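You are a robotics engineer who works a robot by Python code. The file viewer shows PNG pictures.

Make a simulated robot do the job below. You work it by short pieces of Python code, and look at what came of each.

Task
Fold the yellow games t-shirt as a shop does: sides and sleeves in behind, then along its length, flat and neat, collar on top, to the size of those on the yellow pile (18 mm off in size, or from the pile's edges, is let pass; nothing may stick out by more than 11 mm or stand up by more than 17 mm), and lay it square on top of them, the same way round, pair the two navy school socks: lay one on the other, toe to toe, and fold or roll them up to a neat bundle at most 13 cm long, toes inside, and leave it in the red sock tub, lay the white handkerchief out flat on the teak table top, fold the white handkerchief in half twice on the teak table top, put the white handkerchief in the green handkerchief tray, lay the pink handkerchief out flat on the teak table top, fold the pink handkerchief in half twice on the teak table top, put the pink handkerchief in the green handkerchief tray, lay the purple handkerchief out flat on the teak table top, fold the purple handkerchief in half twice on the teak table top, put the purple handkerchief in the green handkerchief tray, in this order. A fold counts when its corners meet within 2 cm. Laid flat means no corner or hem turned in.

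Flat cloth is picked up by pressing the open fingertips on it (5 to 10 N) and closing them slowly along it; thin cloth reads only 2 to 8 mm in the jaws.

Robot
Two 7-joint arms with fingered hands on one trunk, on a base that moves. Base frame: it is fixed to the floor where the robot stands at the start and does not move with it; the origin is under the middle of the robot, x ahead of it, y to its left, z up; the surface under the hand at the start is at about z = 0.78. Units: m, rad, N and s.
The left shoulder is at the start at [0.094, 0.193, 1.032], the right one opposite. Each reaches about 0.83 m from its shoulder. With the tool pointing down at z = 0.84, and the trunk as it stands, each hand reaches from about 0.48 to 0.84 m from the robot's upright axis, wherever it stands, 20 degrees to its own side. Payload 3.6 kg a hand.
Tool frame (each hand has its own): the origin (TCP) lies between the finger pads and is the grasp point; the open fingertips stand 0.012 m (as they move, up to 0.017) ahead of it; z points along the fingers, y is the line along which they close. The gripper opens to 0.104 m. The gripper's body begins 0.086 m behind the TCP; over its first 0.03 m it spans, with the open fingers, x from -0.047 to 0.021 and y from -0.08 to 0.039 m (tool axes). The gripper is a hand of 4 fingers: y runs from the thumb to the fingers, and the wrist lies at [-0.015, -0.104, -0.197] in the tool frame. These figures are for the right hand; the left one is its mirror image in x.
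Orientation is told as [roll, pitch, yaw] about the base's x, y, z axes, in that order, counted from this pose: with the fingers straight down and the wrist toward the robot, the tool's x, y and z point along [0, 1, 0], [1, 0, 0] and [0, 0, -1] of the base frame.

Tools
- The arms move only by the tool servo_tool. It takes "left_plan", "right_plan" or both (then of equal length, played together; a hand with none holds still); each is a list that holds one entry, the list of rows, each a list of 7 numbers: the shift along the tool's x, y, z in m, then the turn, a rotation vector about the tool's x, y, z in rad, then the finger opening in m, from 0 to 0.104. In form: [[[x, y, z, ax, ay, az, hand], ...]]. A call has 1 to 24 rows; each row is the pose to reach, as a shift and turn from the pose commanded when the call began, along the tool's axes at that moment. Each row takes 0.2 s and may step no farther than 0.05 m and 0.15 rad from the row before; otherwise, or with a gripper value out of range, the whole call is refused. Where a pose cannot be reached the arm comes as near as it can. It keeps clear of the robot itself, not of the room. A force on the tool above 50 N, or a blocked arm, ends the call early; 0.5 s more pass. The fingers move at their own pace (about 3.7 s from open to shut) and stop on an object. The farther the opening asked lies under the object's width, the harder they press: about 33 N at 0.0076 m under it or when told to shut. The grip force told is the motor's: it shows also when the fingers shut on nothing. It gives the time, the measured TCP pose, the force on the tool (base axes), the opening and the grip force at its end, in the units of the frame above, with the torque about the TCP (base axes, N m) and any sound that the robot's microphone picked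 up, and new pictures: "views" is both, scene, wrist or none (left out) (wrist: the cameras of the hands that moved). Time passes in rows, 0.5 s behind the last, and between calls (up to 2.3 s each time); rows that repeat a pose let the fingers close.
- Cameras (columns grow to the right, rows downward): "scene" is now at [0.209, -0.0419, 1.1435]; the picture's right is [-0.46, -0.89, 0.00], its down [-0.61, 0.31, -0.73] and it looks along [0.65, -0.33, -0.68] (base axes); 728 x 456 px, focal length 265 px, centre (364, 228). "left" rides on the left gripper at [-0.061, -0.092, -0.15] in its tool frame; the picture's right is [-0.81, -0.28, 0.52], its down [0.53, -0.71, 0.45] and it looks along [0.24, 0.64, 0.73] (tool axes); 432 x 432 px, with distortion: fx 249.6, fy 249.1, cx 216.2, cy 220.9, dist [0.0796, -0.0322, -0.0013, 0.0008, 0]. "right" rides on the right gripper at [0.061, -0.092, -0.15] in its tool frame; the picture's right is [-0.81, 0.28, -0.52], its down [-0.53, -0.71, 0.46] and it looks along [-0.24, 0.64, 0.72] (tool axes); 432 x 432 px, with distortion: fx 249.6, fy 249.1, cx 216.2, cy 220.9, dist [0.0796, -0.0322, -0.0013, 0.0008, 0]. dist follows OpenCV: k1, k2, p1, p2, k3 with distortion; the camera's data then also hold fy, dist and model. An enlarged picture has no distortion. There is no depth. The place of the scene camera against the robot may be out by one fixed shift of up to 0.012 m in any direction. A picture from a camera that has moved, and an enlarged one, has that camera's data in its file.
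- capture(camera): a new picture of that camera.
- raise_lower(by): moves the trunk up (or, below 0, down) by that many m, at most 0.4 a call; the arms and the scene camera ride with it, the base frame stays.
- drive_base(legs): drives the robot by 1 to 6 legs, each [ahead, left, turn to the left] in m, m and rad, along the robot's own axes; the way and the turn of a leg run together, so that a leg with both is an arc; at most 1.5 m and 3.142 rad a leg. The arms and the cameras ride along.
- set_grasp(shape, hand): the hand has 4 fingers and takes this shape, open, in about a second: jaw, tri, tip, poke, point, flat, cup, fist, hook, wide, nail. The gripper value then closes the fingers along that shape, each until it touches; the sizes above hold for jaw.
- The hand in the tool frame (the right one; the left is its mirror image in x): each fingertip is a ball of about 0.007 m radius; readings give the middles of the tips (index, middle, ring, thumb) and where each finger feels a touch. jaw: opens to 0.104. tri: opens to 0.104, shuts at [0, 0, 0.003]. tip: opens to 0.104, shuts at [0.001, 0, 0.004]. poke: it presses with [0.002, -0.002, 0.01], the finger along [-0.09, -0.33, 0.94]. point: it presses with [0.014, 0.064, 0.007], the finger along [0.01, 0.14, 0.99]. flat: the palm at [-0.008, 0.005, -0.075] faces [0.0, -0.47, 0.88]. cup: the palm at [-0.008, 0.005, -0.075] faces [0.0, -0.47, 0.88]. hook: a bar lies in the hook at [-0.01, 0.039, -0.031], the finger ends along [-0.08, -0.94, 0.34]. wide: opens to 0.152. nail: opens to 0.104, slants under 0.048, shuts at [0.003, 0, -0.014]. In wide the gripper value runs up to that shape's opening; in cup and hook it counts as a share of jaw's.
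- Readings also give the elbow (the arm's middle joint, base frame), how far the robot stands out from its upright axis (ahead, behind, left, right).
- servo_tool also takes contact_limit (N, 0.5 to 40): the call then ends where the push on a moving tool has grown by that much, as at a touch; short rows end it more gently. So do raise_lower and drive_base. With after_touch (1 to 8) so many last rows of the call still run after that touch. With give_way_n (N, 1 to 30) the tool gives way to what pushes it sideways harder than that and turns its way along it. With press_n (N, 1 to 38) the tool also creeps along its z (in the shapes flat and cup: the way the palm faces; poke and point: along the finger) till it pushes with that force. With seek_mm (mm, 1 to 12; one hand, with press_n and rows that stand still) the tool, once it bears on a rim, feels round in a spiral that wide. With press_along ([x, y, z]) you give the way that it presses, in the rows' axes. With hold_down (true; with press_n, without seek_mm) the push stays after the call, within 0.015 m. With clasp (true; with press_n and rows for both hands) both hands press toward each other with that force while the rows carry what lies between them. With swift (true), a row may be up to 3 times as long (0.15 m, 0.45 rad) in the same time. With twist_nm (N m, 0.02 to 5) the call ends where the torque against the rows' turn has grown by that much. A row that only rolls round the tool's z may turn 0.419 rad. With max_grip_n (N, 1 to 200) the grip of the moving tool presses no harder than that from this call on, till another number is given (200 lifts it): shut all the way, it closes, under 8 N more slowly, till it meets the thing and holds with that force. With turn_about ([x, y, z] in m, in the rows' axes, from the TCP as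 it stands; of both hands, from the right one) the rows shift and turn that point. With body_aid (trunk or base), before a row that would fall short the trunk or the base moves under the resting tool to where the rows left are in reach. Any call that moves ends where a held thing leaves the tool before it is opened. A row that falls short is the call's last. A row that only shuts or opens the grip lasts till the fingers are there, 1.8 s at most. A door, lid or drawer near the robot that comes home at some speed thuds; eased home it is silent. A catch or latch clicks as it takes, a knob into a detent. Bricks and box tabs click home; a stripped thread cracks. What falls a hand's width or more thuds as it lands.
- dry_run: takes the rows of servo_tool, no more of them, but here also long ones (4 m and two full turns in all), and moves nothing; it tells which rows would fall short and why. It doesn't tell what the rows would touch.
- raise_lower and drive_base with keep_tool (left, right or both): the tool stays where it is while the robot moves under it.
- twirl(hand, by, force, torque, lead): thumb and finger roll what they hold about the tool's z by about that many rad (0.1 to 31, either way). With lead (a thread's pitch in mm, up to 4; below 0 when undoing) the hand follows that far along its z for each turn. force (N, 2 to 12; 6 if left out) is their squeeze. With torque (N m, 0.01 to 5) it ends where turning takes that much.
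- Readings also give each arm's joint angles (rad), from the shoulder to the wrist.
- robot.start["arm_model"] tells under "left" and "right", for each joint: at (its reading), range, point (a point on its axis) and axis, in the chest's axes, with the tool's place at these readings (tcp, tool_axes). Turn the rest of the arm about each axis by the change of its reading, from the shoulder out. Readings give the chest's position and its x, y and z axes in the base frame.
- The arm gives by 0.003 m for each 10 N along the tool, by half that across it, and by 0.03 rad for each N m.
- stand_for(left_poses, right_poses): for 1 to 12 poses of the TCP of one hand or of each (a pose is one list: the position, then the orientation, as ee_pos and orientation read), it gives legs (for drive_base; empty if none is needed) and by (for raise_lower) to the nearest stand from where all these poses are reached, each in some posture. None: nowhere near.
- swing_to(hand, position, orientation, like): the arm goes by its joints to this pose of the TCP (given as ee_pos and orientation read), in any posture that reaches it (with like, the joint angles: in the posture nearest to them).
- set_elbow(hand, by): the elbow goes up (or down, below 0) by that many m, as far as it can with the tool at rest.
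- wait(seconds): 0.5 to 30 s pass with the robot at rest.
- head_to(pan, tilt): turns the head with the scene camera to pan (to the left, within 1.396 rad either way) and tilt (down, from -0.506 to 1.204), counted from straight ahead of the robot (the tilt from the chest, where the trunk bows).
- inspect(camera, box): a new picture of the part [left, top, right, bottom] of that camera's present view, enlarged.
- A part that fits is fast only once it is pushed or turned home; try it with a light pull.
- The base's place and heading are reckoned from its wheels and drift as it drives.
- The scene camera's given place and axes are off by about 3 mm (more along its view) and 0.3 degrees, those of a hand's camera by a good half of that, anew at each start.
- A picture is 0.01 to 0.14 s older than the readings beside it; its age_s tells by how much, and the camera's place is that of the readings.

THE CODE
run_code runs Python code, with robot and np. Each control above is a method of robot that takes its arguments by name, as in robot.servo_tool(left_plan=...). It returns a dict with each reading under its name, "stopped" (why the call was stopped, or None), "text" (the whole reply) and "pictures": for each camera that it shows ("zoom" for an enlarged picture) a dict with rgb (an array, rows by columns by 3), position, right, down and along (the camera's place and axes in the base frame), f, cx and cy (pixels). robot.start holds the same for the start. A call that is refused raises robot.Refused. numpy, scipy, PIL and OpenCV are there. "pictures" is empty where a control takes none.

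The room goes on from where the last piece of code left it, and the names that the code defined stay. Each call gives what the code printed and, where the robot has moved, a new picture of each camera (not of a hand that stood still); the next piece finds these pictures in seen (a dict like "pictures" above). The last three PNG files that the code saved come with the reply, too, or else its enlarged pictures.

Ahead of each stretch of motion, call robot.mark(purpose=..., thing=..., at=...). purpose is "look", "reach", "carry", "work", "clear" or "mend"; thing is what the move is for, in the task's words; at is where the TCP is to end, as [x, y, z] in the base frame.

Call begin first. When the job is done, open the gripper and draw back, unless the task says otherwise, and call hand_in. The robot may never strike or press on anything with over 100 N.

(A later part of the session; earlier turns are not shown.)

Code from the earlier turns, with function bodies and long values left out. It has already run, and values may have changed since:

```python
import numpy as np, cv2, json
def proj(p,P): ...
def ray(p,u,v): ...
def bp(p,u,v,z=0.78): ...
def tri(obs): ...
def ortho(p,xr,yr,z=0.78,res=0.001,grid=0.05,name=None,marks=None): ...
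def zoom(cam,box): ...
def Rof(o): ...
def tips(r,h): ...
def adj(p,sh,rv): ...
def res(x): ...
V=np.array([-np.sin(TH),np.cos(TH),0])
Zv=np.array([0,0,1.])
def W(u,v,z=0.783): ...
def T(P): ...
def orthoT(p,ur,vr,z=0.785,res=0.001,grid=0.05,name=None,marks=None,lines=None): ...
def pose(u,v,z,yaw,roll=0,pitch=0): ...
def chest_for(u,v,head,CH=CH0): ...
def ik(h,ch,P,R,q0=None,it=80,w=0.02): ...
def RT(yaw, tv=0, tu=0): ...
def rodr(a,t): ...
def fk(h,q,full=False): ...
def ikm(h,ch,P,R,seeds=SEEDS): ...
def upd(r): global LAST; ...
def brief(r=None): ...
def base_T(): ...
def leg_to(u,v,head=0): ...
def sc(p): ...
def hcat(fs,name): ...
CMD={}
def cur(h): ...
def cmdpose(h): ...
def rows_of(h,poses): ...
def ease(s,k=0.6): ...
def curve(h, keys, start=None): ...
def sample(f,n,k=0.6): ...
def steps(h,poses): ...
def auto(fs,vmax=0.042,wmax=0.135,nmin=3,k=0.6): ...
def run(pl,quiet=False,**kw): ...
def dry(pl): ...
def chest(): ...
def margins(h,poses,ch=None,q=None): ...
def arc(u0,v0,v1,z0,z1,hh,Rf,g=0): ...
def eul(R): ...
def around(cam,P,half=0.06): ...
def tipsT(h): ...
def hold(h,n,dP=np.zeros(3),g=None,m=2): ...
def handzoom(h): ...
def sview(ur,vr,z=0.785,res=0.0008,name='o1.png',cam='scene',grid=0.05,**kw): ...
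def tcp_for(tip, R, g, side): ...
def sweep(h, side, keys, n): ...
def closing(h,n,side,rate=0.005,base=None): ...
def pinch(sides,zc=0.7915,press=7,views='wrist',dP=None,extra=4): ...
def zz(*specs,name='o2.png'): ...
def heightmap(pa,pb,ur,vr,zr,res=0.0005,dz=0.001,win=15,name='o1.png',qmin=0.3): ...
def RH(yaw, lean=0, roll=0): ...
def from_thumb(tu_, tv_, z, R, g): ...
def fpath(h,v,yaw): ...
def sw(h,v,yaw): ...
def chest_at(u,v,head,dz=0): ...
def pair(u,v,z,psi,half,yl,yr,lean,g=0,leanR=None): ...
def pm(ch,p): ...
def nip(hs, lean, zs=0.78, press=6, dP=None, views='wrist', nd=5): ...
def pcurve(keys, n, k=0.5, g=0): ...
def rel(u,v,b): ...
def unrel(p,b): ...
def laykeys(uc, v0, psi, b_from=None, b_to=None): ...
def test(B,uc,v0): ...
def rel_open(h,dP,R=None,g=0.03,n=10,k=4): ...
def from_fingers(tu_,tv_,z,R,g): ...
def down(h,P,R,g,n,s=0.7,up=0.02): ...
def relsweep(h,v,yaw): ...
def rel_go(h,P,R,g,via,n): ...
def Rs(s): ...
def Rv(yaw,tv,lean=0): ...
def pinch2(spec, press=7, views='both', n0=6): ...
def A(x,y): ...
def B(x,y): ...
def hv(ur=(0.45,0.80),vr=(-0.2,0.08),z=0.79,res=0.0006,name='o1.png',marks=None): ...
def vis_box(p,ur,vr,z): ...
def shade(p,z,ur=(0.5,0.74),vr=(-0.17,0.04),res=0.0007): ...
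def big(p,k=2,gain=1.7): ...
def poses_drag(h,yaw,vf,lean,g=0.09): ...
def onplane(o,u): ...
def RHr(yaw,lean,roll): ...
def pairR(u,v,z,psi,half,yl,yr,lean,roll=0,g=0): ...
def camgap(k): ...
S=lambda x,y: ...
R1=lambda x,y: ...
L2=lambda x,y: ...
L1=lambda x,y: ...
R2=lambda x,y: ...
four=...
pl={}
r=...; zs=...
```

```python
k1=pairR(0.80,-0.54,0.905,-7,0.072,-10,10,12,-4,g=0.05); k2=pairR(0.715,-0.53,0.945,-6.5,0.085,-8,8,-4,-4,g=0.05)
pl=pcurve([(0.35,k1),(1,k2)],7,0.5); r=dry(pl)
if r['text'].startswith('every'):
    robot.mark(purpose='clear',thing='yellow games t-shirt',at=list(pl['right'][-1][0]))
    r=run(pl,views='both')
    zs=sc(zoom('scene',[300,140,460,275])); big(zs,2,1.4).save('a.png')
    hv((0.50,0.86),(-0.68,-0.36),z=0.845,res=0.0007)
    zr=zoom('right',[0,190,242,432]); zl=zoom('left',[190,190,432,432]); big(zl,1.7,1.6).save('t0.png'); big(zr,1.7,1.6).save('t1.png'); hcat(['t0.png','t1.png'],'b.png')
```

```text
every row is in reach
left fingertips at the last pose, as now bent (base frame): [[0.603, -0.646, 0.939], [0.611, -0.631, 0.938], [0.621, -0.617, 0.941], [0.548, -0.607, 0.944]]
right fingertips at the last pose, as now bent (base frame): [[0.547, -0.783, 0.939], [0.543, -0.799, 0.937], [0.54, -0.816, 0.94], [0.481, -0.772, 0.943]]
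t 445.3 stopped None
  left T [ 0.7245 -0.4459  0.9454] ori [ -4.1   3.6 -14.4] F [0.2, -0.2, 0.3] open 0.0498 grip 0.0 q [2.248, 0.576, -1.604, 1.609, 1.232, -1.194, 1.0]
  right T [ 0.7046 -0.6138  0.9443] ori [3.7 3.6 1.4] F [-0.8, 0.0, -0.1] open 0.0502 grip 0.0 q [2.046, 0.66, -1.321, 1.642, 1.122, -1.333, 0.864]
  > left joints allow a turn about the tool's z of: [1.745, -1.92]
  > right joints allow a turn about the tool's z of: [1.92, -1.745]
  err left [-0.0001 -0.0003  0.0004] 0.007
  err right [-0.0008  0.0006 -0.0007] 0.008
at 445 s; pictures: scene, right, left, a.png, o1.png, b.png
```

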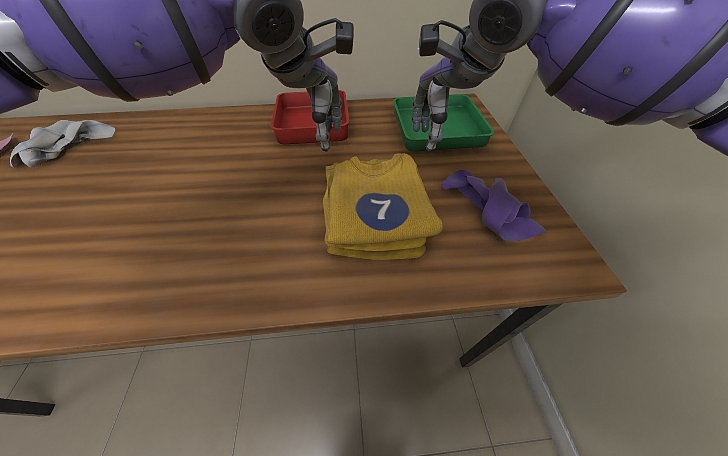

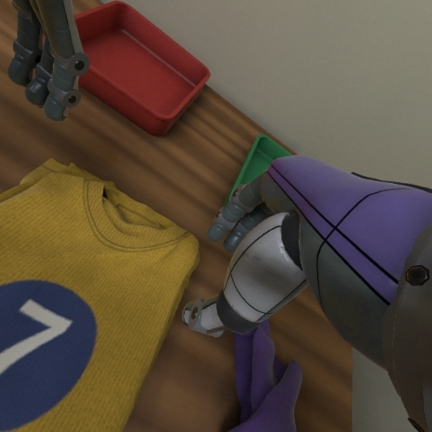

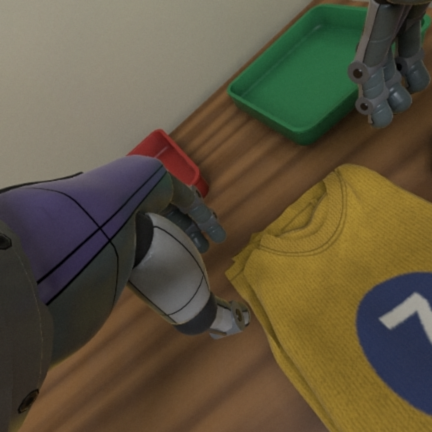

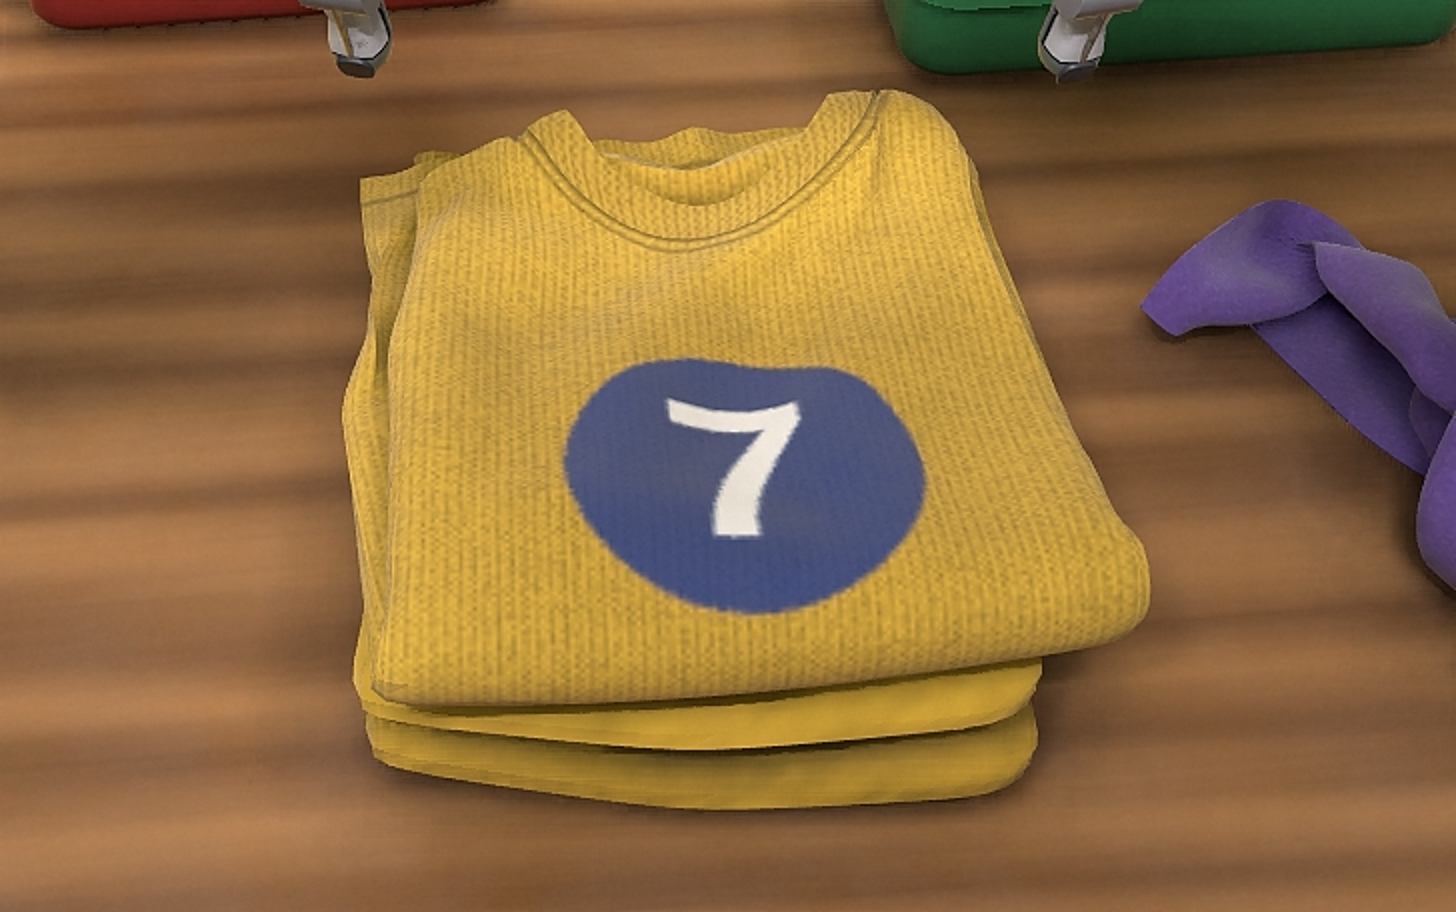

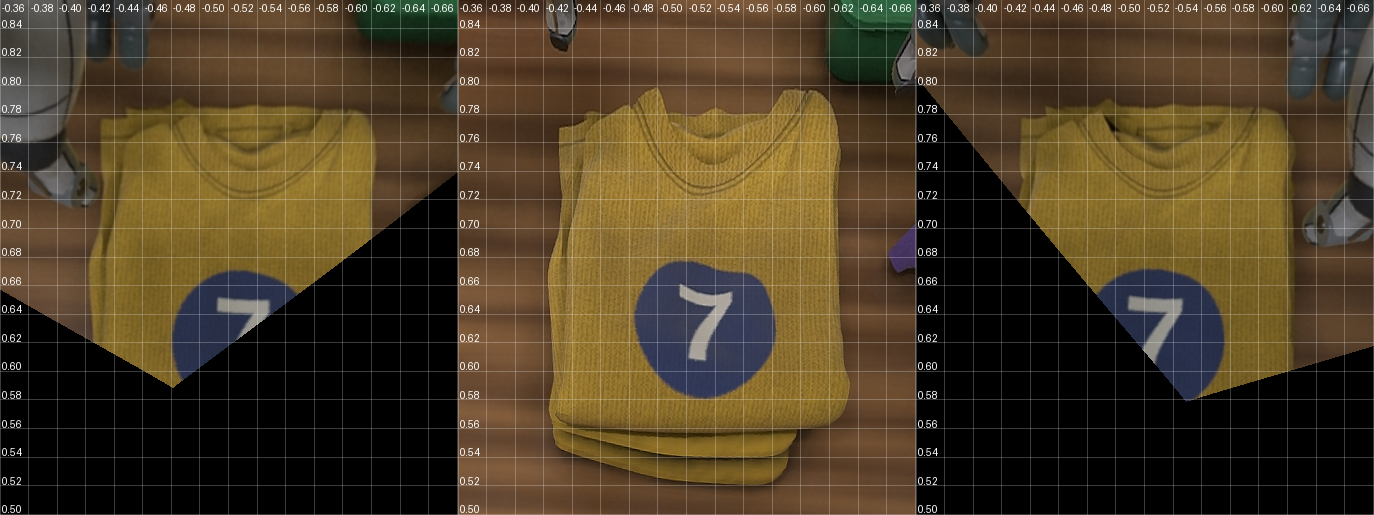

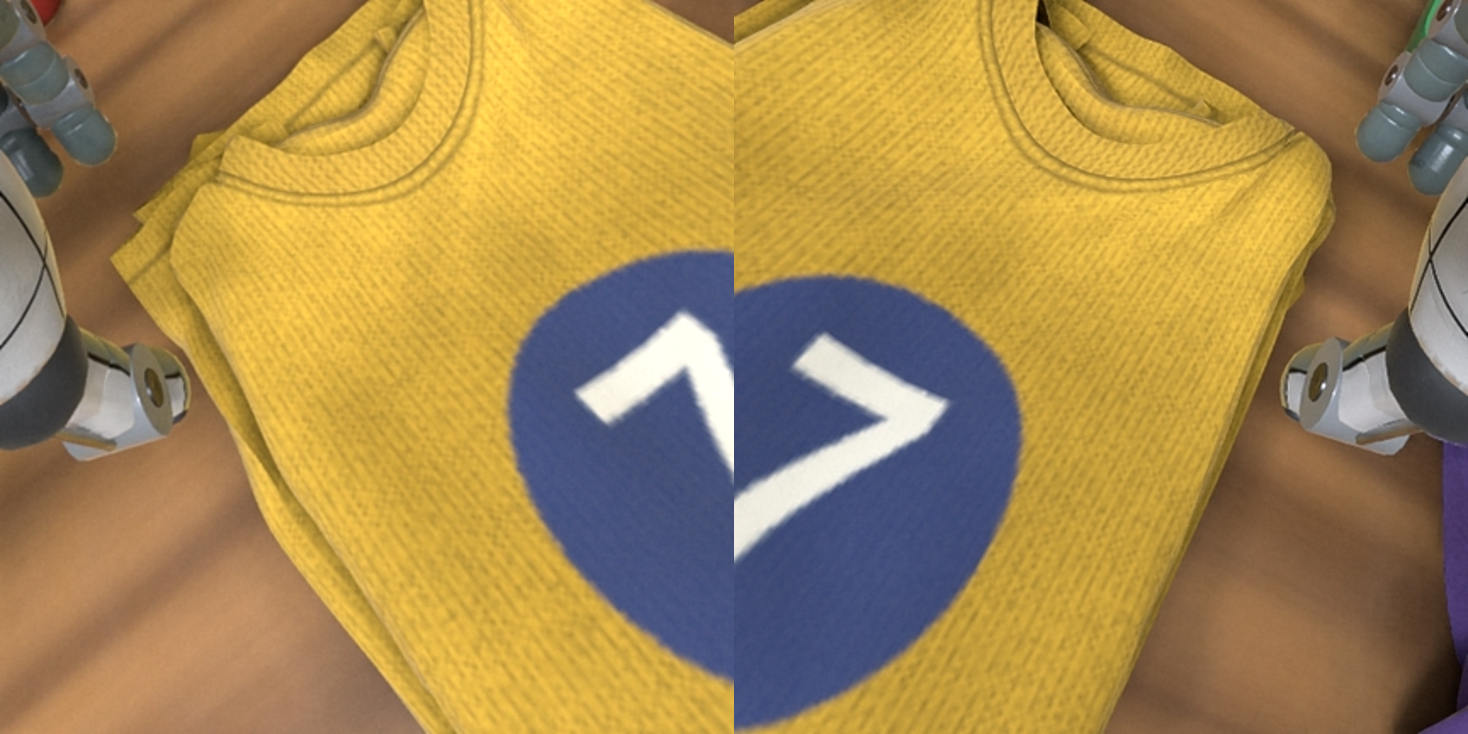

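```python
S=lambda x,y:(zs,x/2,y/2); L1=lambda x,y:(zl,x/1.7,y/1.7); R1=lambda x,y:(zr,(x-734)/1.7,y/1.7)
for n,obs in dict(s7l=[S(667,400),L1(577,392),R1(825,333)],s7r=[S(800,403),L1(683,312),R1(950,403)],s7l2=[S(672,420),L1(608,425),R1(795,366)],neck=[S(685,243),L1(425,172),R1(1075,178)],ltip=[S(566,110),L1(228,135)],lneck=[S(520,138),L1(213,185)],rneck=[S(878,92),R1(1297,132)],rtip=[S(830,93),R1(1268,115)],lhem=[S(360,178),L1(110,258)],lhem2=[S(415,155),L1(133,213)],lb=[S(343,405),L1(272,528)],lsh=[S(420,185),L1(172,255)],rsh=[S(955,135),R1(1330,180)]).items():
    X,e=tri(obs); print(n,np.round(T(X),4),np.round(e,4))
for n,o in dict(nr=S(1150,580),nr2=S(1130,632),nl=S(375,690),nm=S(750,697)).items(): print(n,[np.round(T(bp(*o,z)),4)[:2] for z in (0.83,0.84,0.85)])
for n,o in dict(nl=S(355,690),nr=S(1040,675),nm=S(720,750)).items(): print('pile',n,[np.round(T(bp(*o,z)),4)[:2] for z in (0.806,0.812)])
print(np.round(T(zs['position']),3))
```

```text
s7l [ 0.6514 -0.5123  0.8549] [0.0014 0.0011 0.0009]
s7r [ 0.6498 -0.5483  0.8504] [0.003  0.0021 0.0012]
s7l2 [ 0.642  -0.5119  0.8564] [0.0019 0.0017 0.0008]
neck [ 0.7256 -0.5338  0.8432] [0.0047 0.0024 0.0055]
ltip [ 0.7702 -0.4952  0.8657] [0.0022 0.0022]
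lneck [ 0.7603 -0.4798  0.8641] [0.0022 0.0022]
rneck [ 0.772  -0.5966  0.8629] [0.0012 0.0012]
rtip [ 0.7728 -0.5829  0.8627] [0.0006 0.0006]
lhem [ 0.7803 -0.4298  0.8376] [0.0002 0.0002]
lhem2 [ 0.7869 -0.4481  0.8401] [0.0004 0.0004]
lb [ 0.6751 -0.4221  0.8397] [0.0004 0.0004]
lsh [ 0.7578 -0.45    0.8507] [0.0003 0.0003]
rsh [ 0.7716 -0.6215  0.8446] [0.0039 0.0039]
nr [array([ 0.5915, -0.6395]), array([ 0.584 , -0.6348]), array([ 0.5764, -0.6301])]
nr2 [array([ 0.5748, -0.6289]), array([ 0.5677, -0.6245]), array([ 0.5606, -0.62  ])]
nl [array([ 0.5796, -0.4276]), array([ 0.5724, -0.4285]), array([ 0.5651, -0.4293])]
nm [array([ 0.5659, -0.5245]), array([ 0.559 , -0.5228]), array([ 0.5521, -0.5211])]
pile nl [array([ 0.5976, -0.42  ]), array([ 0.5933, -0.4206])]
pile nr [array([ 0.5802, -0.6101]), array([ 0.5761, -0.6079])]
pile nm [array([ 0.566 , -0.5177]), array([ 0.5621, -0.5168])]
[ 0.303 -0.46   1.212]
at 445 s; pictures: none, as the robot has not moved
```

```python
g=0.04
spec={'left':(-80,(0.702,-0.423,0.853)),'right':(68,(0.704,-0.643,0.853))}
fs={}
for h,(yaw,t) in spec.items():
    Rg=RH(yaw,24); Pg=from_thumb(*t,Rg,g); P,R=cur(h); out=W(0,0.02 if h=='left' else -0.02,0)
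    fs[h]=curve(h,[(0.65,Pg+Zv*0.04+out,RH(yaw*0.85-1,18),g),(1,Pg,Rg,g)])
pl=auto(fs,k=0.4); print(len(pl['left']),[margins(h,p)[::3] for h,p in pl.items()]); r=dry(pl)
if r['text'].startswith('every'):
    robot.mark(purpose='mend',thing='yellow games t-shirt',at=list(pl['right'][-1][0]))
    r=run(pl,views='both')
    zs=sc(zoom('scene',[300,140,460,275])); big(zs,1.6,1.4).save('a.png')
    zr=zoom('right',[60,140,330,410]); zl=zoom('left',[102,140,372,410]); big(zl,1.6,1.6).save('t0.png'); big(zr,1.6,1.6).save('t1.png'); hcat(['t0.png','t1.png'],'b.png')
    print(np.round(tipsT('left'),4),np.round(tipsT('right'),4))
```

```text
15 [[0.75, 0.79, 0.8, 0.92, 0.98], [0.72, 0.86, 0.96, 0.92, 0.82]]
every row is in reach
left fingertips at the last pose, as now bent (base frame): [[0.551, -0.649, 0.876], [0.567, -0.651, 0.876], [0.584, -0.652, 0.88], [0.562, -0.59, 0.851]]
right fingertips at the last pose, as now bent (base frame): [[0.533, -0.762, 0.877], [0.547, -0.772, 0.876], [0.56, -0.783, 0.88], [0.502, -0.813, 0.851]]
t 448.8 stopped None
  left T [ 0.7055 -0.4459  0.8673] ori [ -0.3 -24.1 -79.9] F [0.0, -0.4, 0.5] open 0.0404 grip 0.1 q [1.738, 0.744, -1.271, 1.417, 2.129, -0.787, -1.021]
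  right T [ 0.7129 -0.6209  0.8674] ori [  0.1 -24.1  67.7] F [-0.9, -0.1, -0.3] open 0.041 grip 0.1 q [1.623, 0.674, -0.974, 1.199, 2.033, -1.052, -1.133]
  > left joints allow a turn about the tool's z of: [1.92, -0.349]
  > right joints allow a turn about the tool's z of: [0.524, -0.873]
  err left [-0.0005 -0.      0.0001] 0.005
  err right [0.0002 0.0005 0.0002] 0.006
[[ 0.7043 -0.4729  0.8745]
 [ 0.7218 -0.4699  0.8739]
 [ 0.7376 -0.4666  0.8776]
 [ 0.701  -0.4218  0.8529]] [[ 0.7181 -0.5943  0.8745]
 [ 0.7337 -0.6004  0.8755]
 [ 0.7487 -0.6075  0.8788]
 [ 0.7047 -0.6434  0.8528]]
at 449 s; pictures: scene, right, left, a.png, b.png
```

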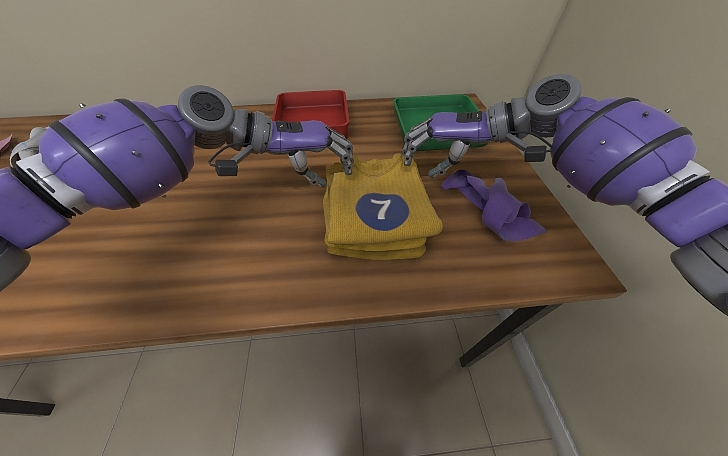

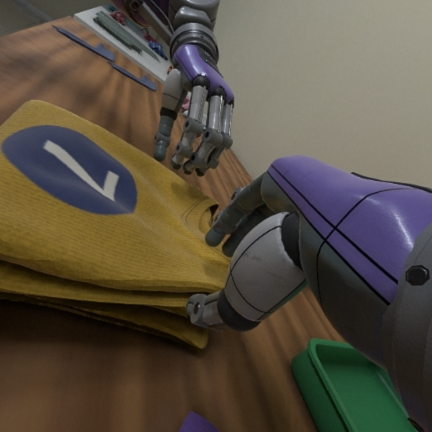

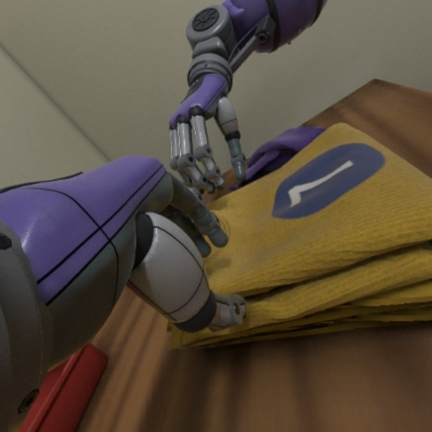

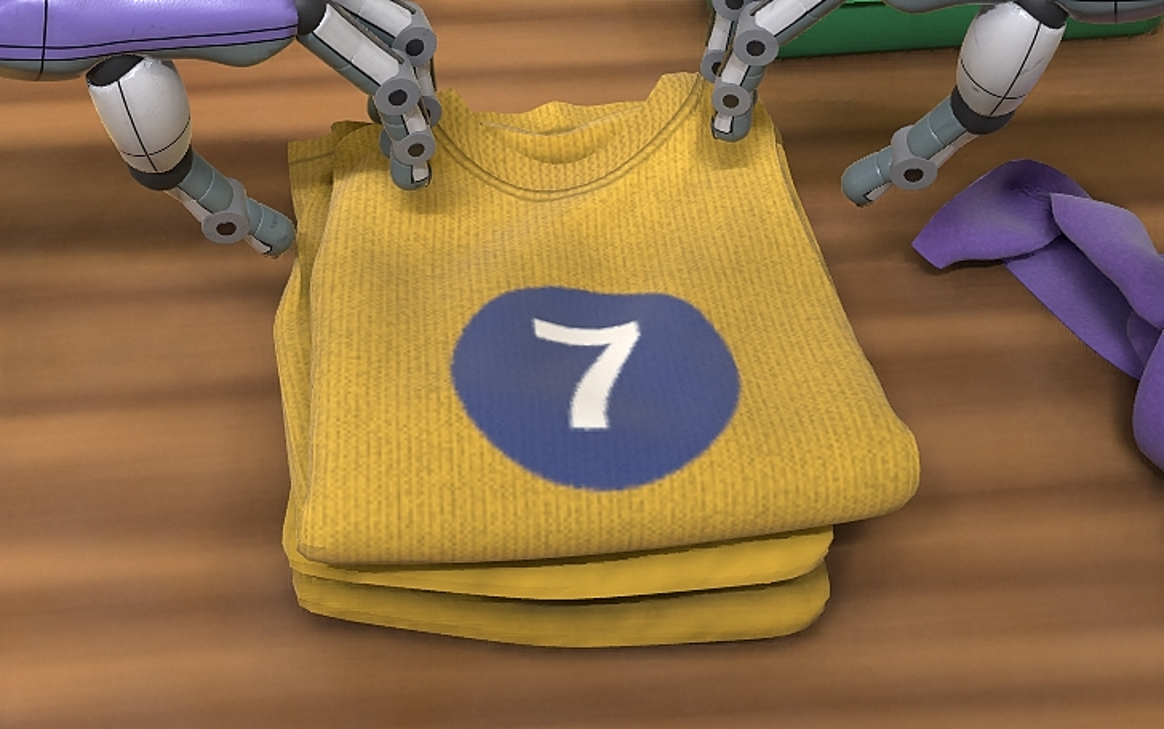

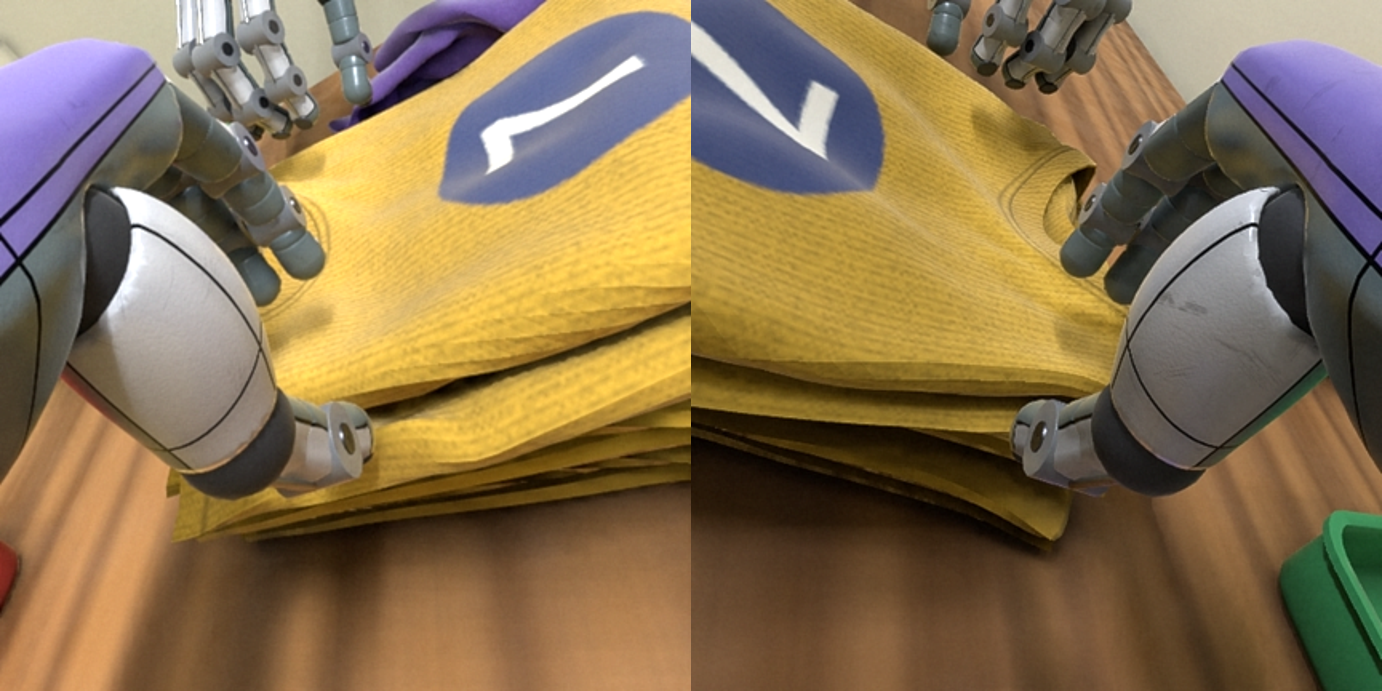

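```python
L1=lambda x,y:(zl,x/1.6,y/1.6); R1=lambda x,y:(zr,(x-691)/1.6,y/1.6)
def onv(o,v):
    d=ray(*o); p=o[0]['position']; t=(v-p@V)/(d@V); return np.round(T(p+t*d),4)
for n,o,v in (('lgap',L1(390,404),-0.443),('ltop',L1(385,365),-0.445),('lhemtop',L1(400,430),-0.430),('lhembot',L1(400,478),-0.430),('lgap2',L1(680,310),-0.438),('ltop2',L1(660,250),-0.44),('rgap',R1(1000,397),-0.620),('rtop',R1(1000,368),-0.617),('rhembot',R1(990,432),-0.620),('rgap2',R1(700,358),-0.623),('rhembot2',R1(700,410),-0.622)): print(n,onv(o,v))
```

```text
lgap [ 0.6981 -0.443   0.8347]
ltop [ 0.6921 -0.445   0.8472]
lhemtop [ 0.6934 -0.43    0.8379]
lhembot [ 0.7041 -0.43    0.8198]
lgap2 [ 0.6192 -0.438   0.8352]
ltop2 [ 0.617  -0.44    0.8527]
rgap [ 0.7074 -0.62    0.8354]
rtop [ 0.7026 -0.617   0.844 ]
rhembot [ 0.714  -0.62    0.8189]
rgap2 [ 0.628  -0.623   0.8336]
rhembot2 [ 0.6341 -0.622   0.8138]
at 449 s; pictures: none, as the robot has not moved
```

```python
pl={}
for h,yaw,t,dv in (('left',-80,(0.702,-0.430,0.8415),-0.027),('right',70,(0.704,-0.634,0.842),0.029)):
    P,R=cur(h); g=0.04; t0=P+R@np.array([0,-(g+0.014)/2,0.0035]); Rg=RH(yaw,12); d=Rg[:,1].copy(); d[2]=0; d/=np.linalg.norm(d)
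    f=curve(h,[(0.3,W(*t),Rg,0.034),(0.8,W(*t)+d*abs(dv)+Zv*0.003,Rg,0.0),(1,W(*t)+d*abs(dv)+Zv*0.003,Rg,0.0)],start=(t0,R,g))
    pl[h]=[]
    for i in range(15):
        p,R_,g_=f((i+1)/15); pl[h].append((tcp_for(p,R_,max(g_,0.004),-1),R_,g_ if g_>0.0125 else 0.0))
    print(np.round([T(p+R_@np.array([0,(max(g_,0.004)+0.014)/2,0.0035])) for p,R_,g_ in pl[h][3::3]],3))
r=dry(pl)
if r['text'].startswith('every'):
    robot.mark(purpose='reach',thing='yellow games t-shirt',at=list(pl['right'][-1][0]))
    r=run(pl,views='both')
    zs=sc(zoom('scene',[300,140,460,275])); big(zs,1.6,1.4).save('a.png')
    zr=zoom('right',[60,140,330,410]); zl=zoom('left',[102,140,372,410]); big(zl,1.6,1.6).save('t0.png'); big(zr,1.6,1.6).save('t1.png'); hcat(['t0.png','t1.png'],'b.png')
```

```text
[[ 0.71  -0.476  0.853]
 [ 0.71  -0.475  0.85 ]
 [ 0.709 -0.473  0.848]
 [ 0.71  -0.474  0.848]]
[[ 0.72  -0.591  0.853]
 [ 0.719 -0.591  0.85 ]
 [ 0.719 -0.592  0.849]
 [ 0.72  -0.59   0.849]]
every row is in reach
left fingertips at the last pose, as now bent (base frame): [[0.548, -0.664, 0.851], [0.565, -0.666, 0.851], [0.582, -0.668, 0.854], [0.56, -0.611, 0.841]]
right fingertips at the last pose, as now bent (base frame): [[0.54, -0.744, 0.852], [0.554, -0.753, 0.852], [0.567, -0.764, 0.856], [0.513, -0.792, 0.841]]
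t 452.2 stopped None
  left T [ 0.7082 -0.4638  0.8496] ori [  0.  -11.9 -80. ] F [0.2, -0.1, 0.3] open 0.0048 grip 32.7 q [1.868, 0.634, -1.415, 1.367, 1.932, -0.84, -0.798]
  right T [ 0.7162 -0.5991  0.8501] ori [  0.1 -12.   70.5] F [-0.6, 0.2, -0.1] open 0.0017 grip 33.7 q [1.747, 0.581, -1.131, 1.15, 1.885, -1.101, -1.011]
  > left joints allow a turn about the tool's z of: [1.047, -0.349]
  > right joints allow a turn about the tool's z of: [3.491, -0.698]
  err left [ 0.0001  0.0007 -0.0002] 0.002
  err right [-0.0005  0.0001 -0.0002] 0.009
at 453 s; pictures: scene, right, left, a.png, b.png
```

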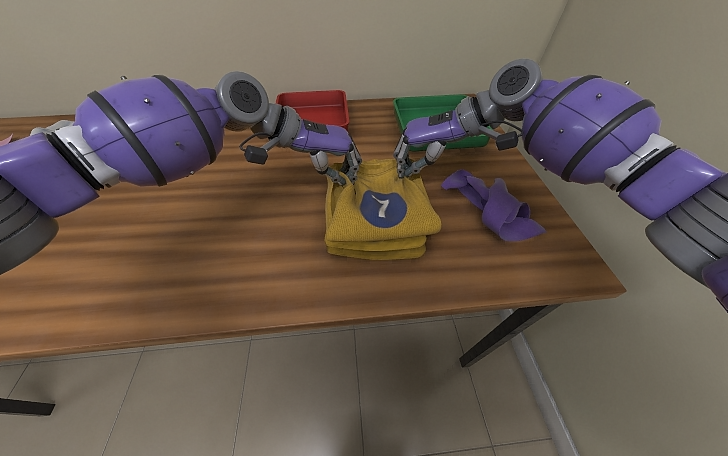

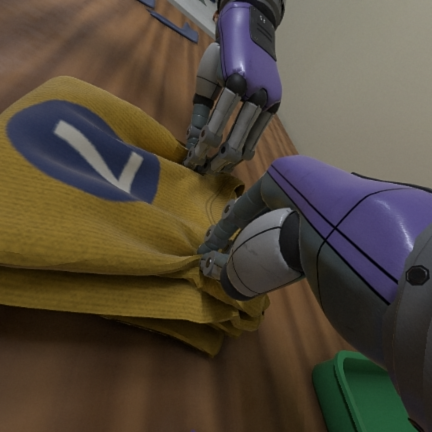

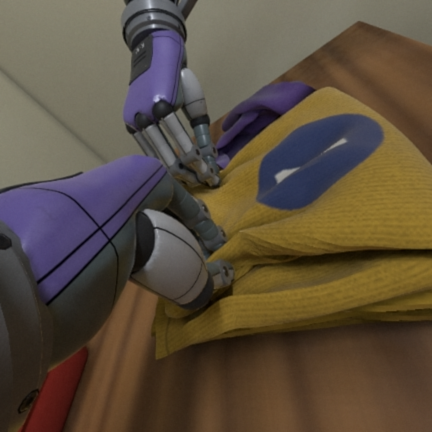

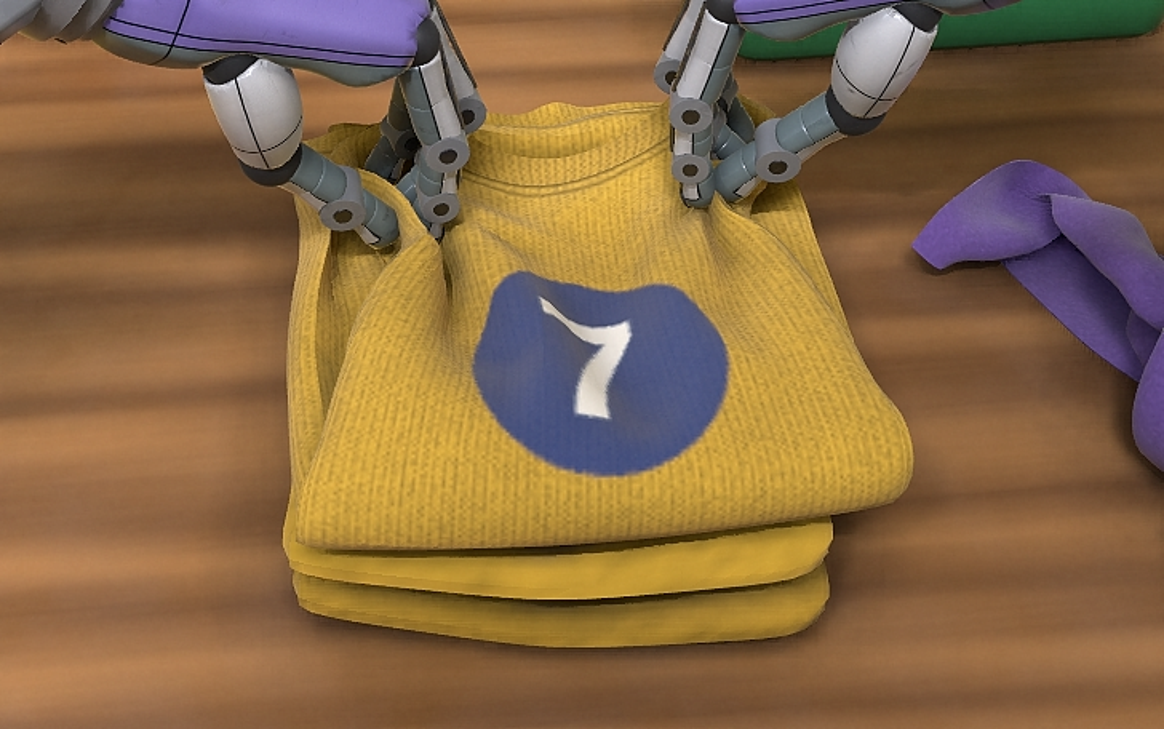

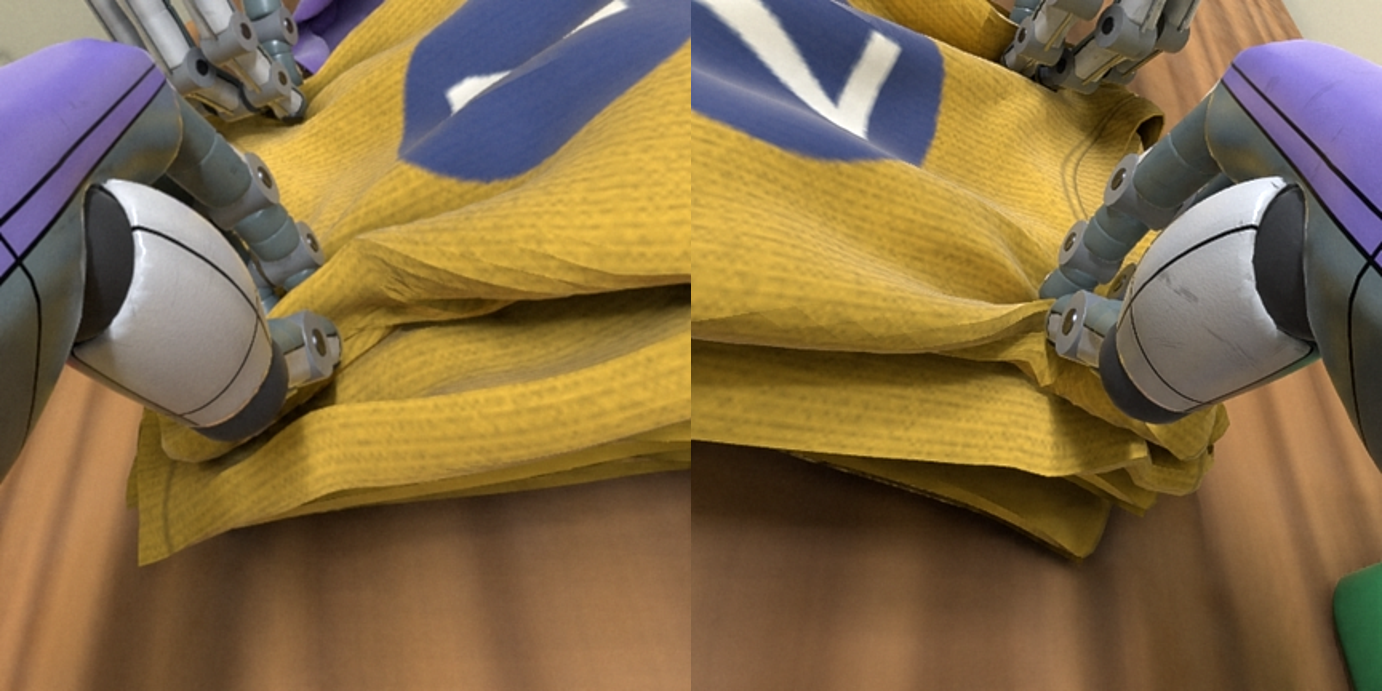

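```python
import inspect as _i
hv((0.53,0.85),(-0.68,-0.38),z=0.85,res=0.0006)
pL=robot.capture(camera='left')['pictures']['left']; pR=robot.capture(camera='right')['pictures']['right']; pS=robot.capture(camera='scene')['pictures']['scene']
big(pL,2,1.5).save('t0.png'); big(pR,2,1.5).save('t1.png'); hcat(['t0.png','t1.png'],'b.png')
big(pS,2,1.0).save('c.png')
print(T(cur('left')[0]),T(cur('right')[0]),CMD, base_T())
```

```text
[ 0.70822252 -0.46383128  0.8496    ] [ 0.71618474 -0.599072    0.8501    ] {'left': 0.0, 'right': 0.0} (np.float64(0.10841212996231543), np.float64(-0.43663016395690535), np.float64(-6.630762451075943))
at 454 s; pictures: o1.png, b.png, c.png
```

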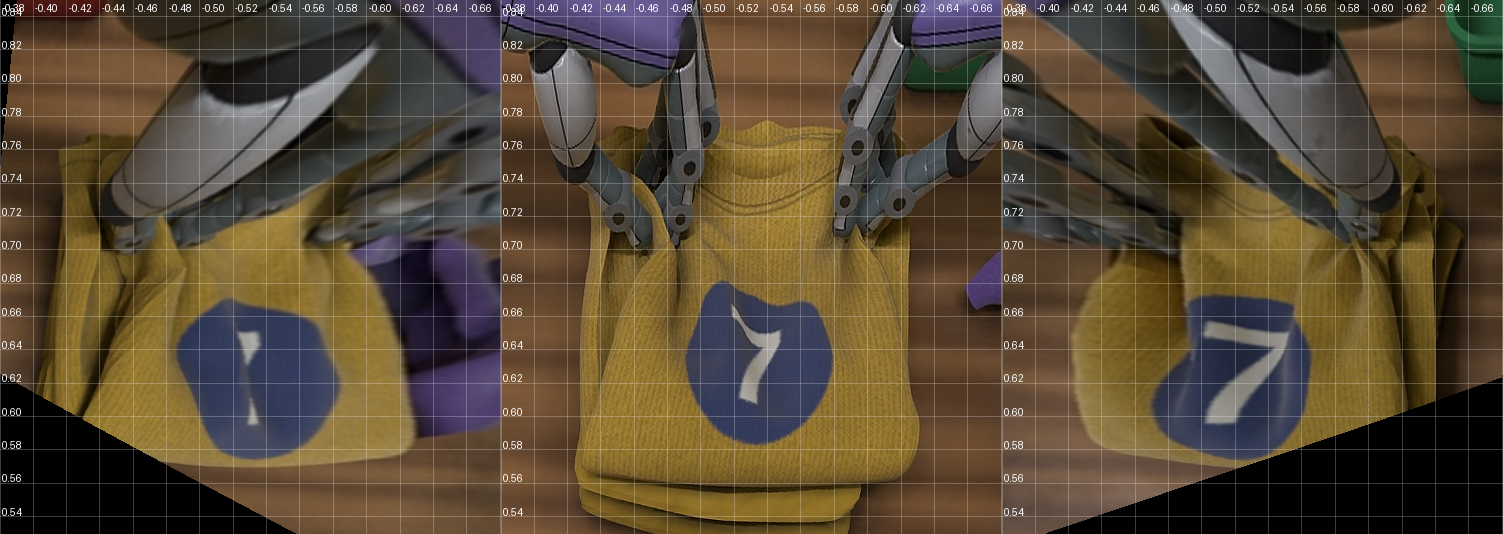

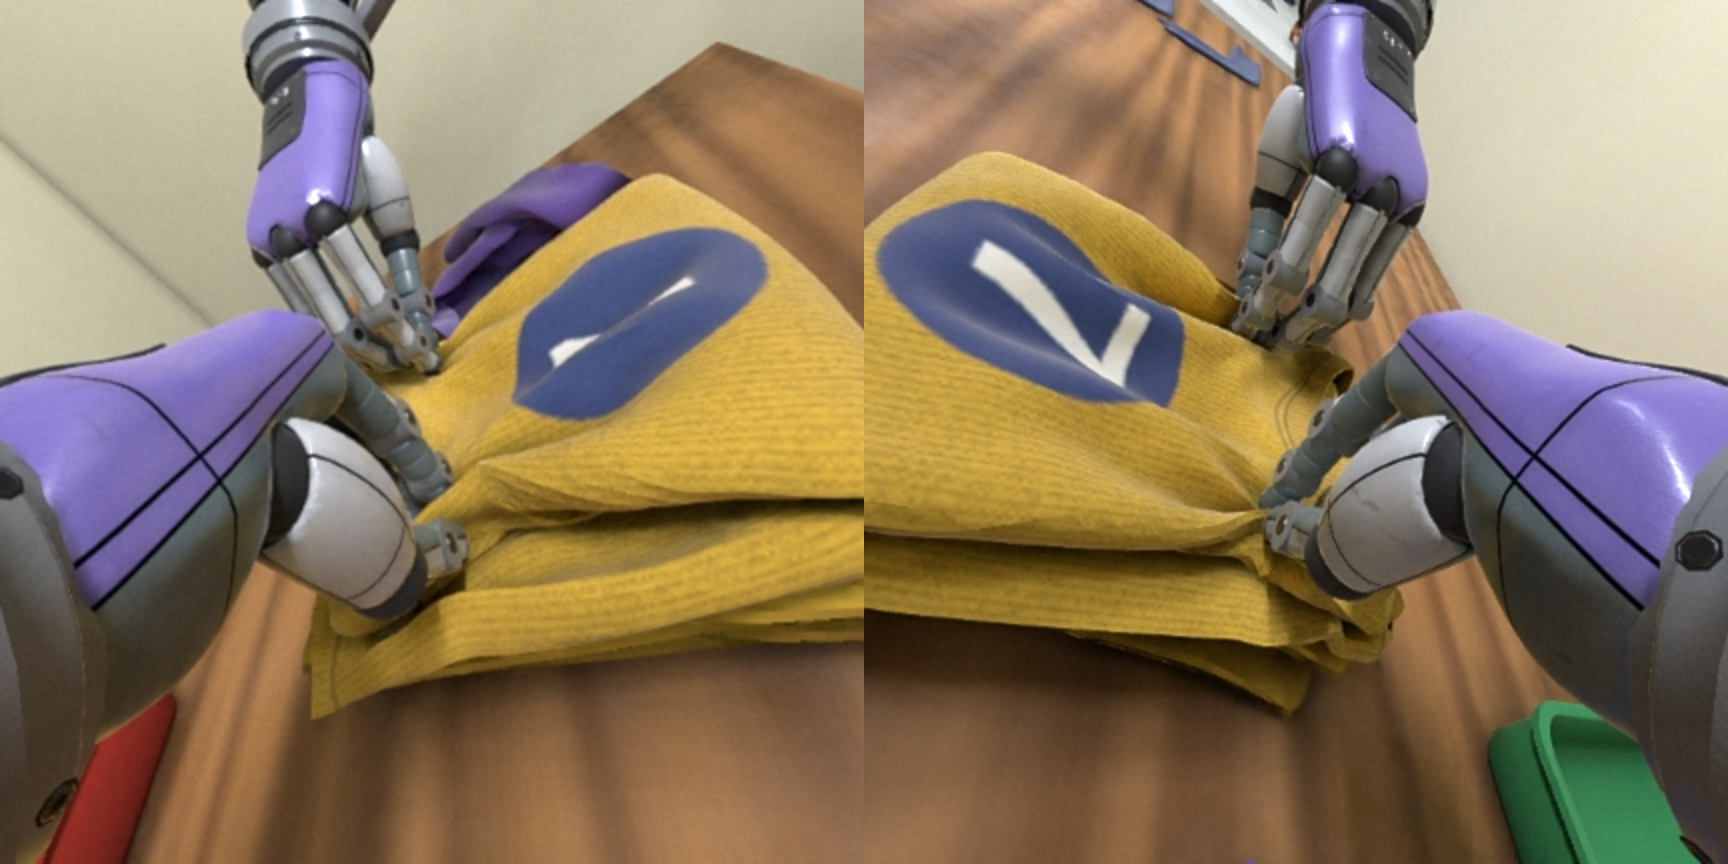

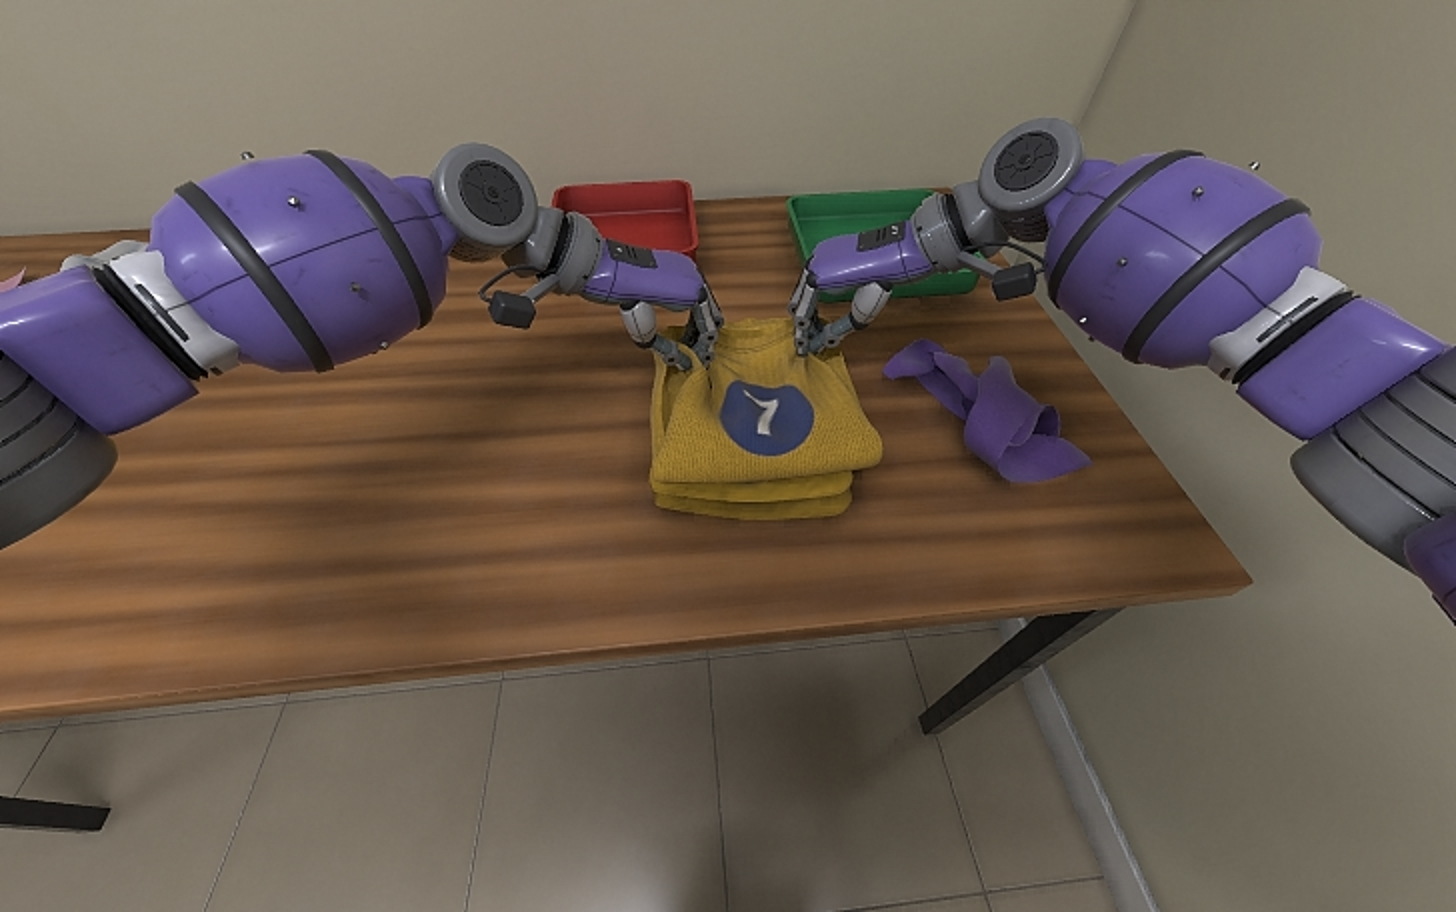

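```python
PL,RL=cmdpose('left'); PR,RR=cmdpose('right')
tl=W(0.701,-0.456,0.890); tr=W(0.707,-0.597,0.890)
robot.mark(purpose='mend',thing='yellow games t-shirt',at=list(map(float,tr)))
pl={'left':sample(curve('left',[(1,tl,RL,0.0)]),6),'right':sample(curve('right',[(1,tr,RR,0.0)]),6)}
r=run(pl,views='both')
hv((0.53,0.85),(-0.68,-0.38),z=0.87,res=0.0006)
pL=robot.capture(camera='left')['pictures']['left']; pR=robot.capture(camera='right')['pictures']['right']
big(pL,2,1.5).save('t0.png'); big(pR,2,1.5).save('t1.png'); hcat(['t0.png','t1.png'],'b.png')
```

```text
t 455.3 stopped None
  left T [ 0.7012 -0.4565  0.8901] ori [  0.1 -11.9 -80. ] F [0.1, -0.4, 0.0] open 0.0048 grip 33.3 q [1.951, 0.684, -1.429, 1.445, 1.951, -0.871, -0.728]
  right T [ 0.7072 -0.5976  0.8902] ori [  0.1 -12.   70.4] F [-0.6, 0.1, -0.5] open 0.0 grip 32.9 q [1.796, 0.625, -1.115, 1.248, 1.876, -1.134, -0.909]
  > left joints allow a turn about the tool's z of: [1.222, -3.665]
  > right joints allow a turn about the tool's z of: [3.491, -0.873]
  err left [ 0.0002 -0.0005  0.0001] 0.002
  err right [ 0.0002 -0.0006  0.0002] 0.002
at 456 s; pictures: scene, right, left, o1.png, b.png
```

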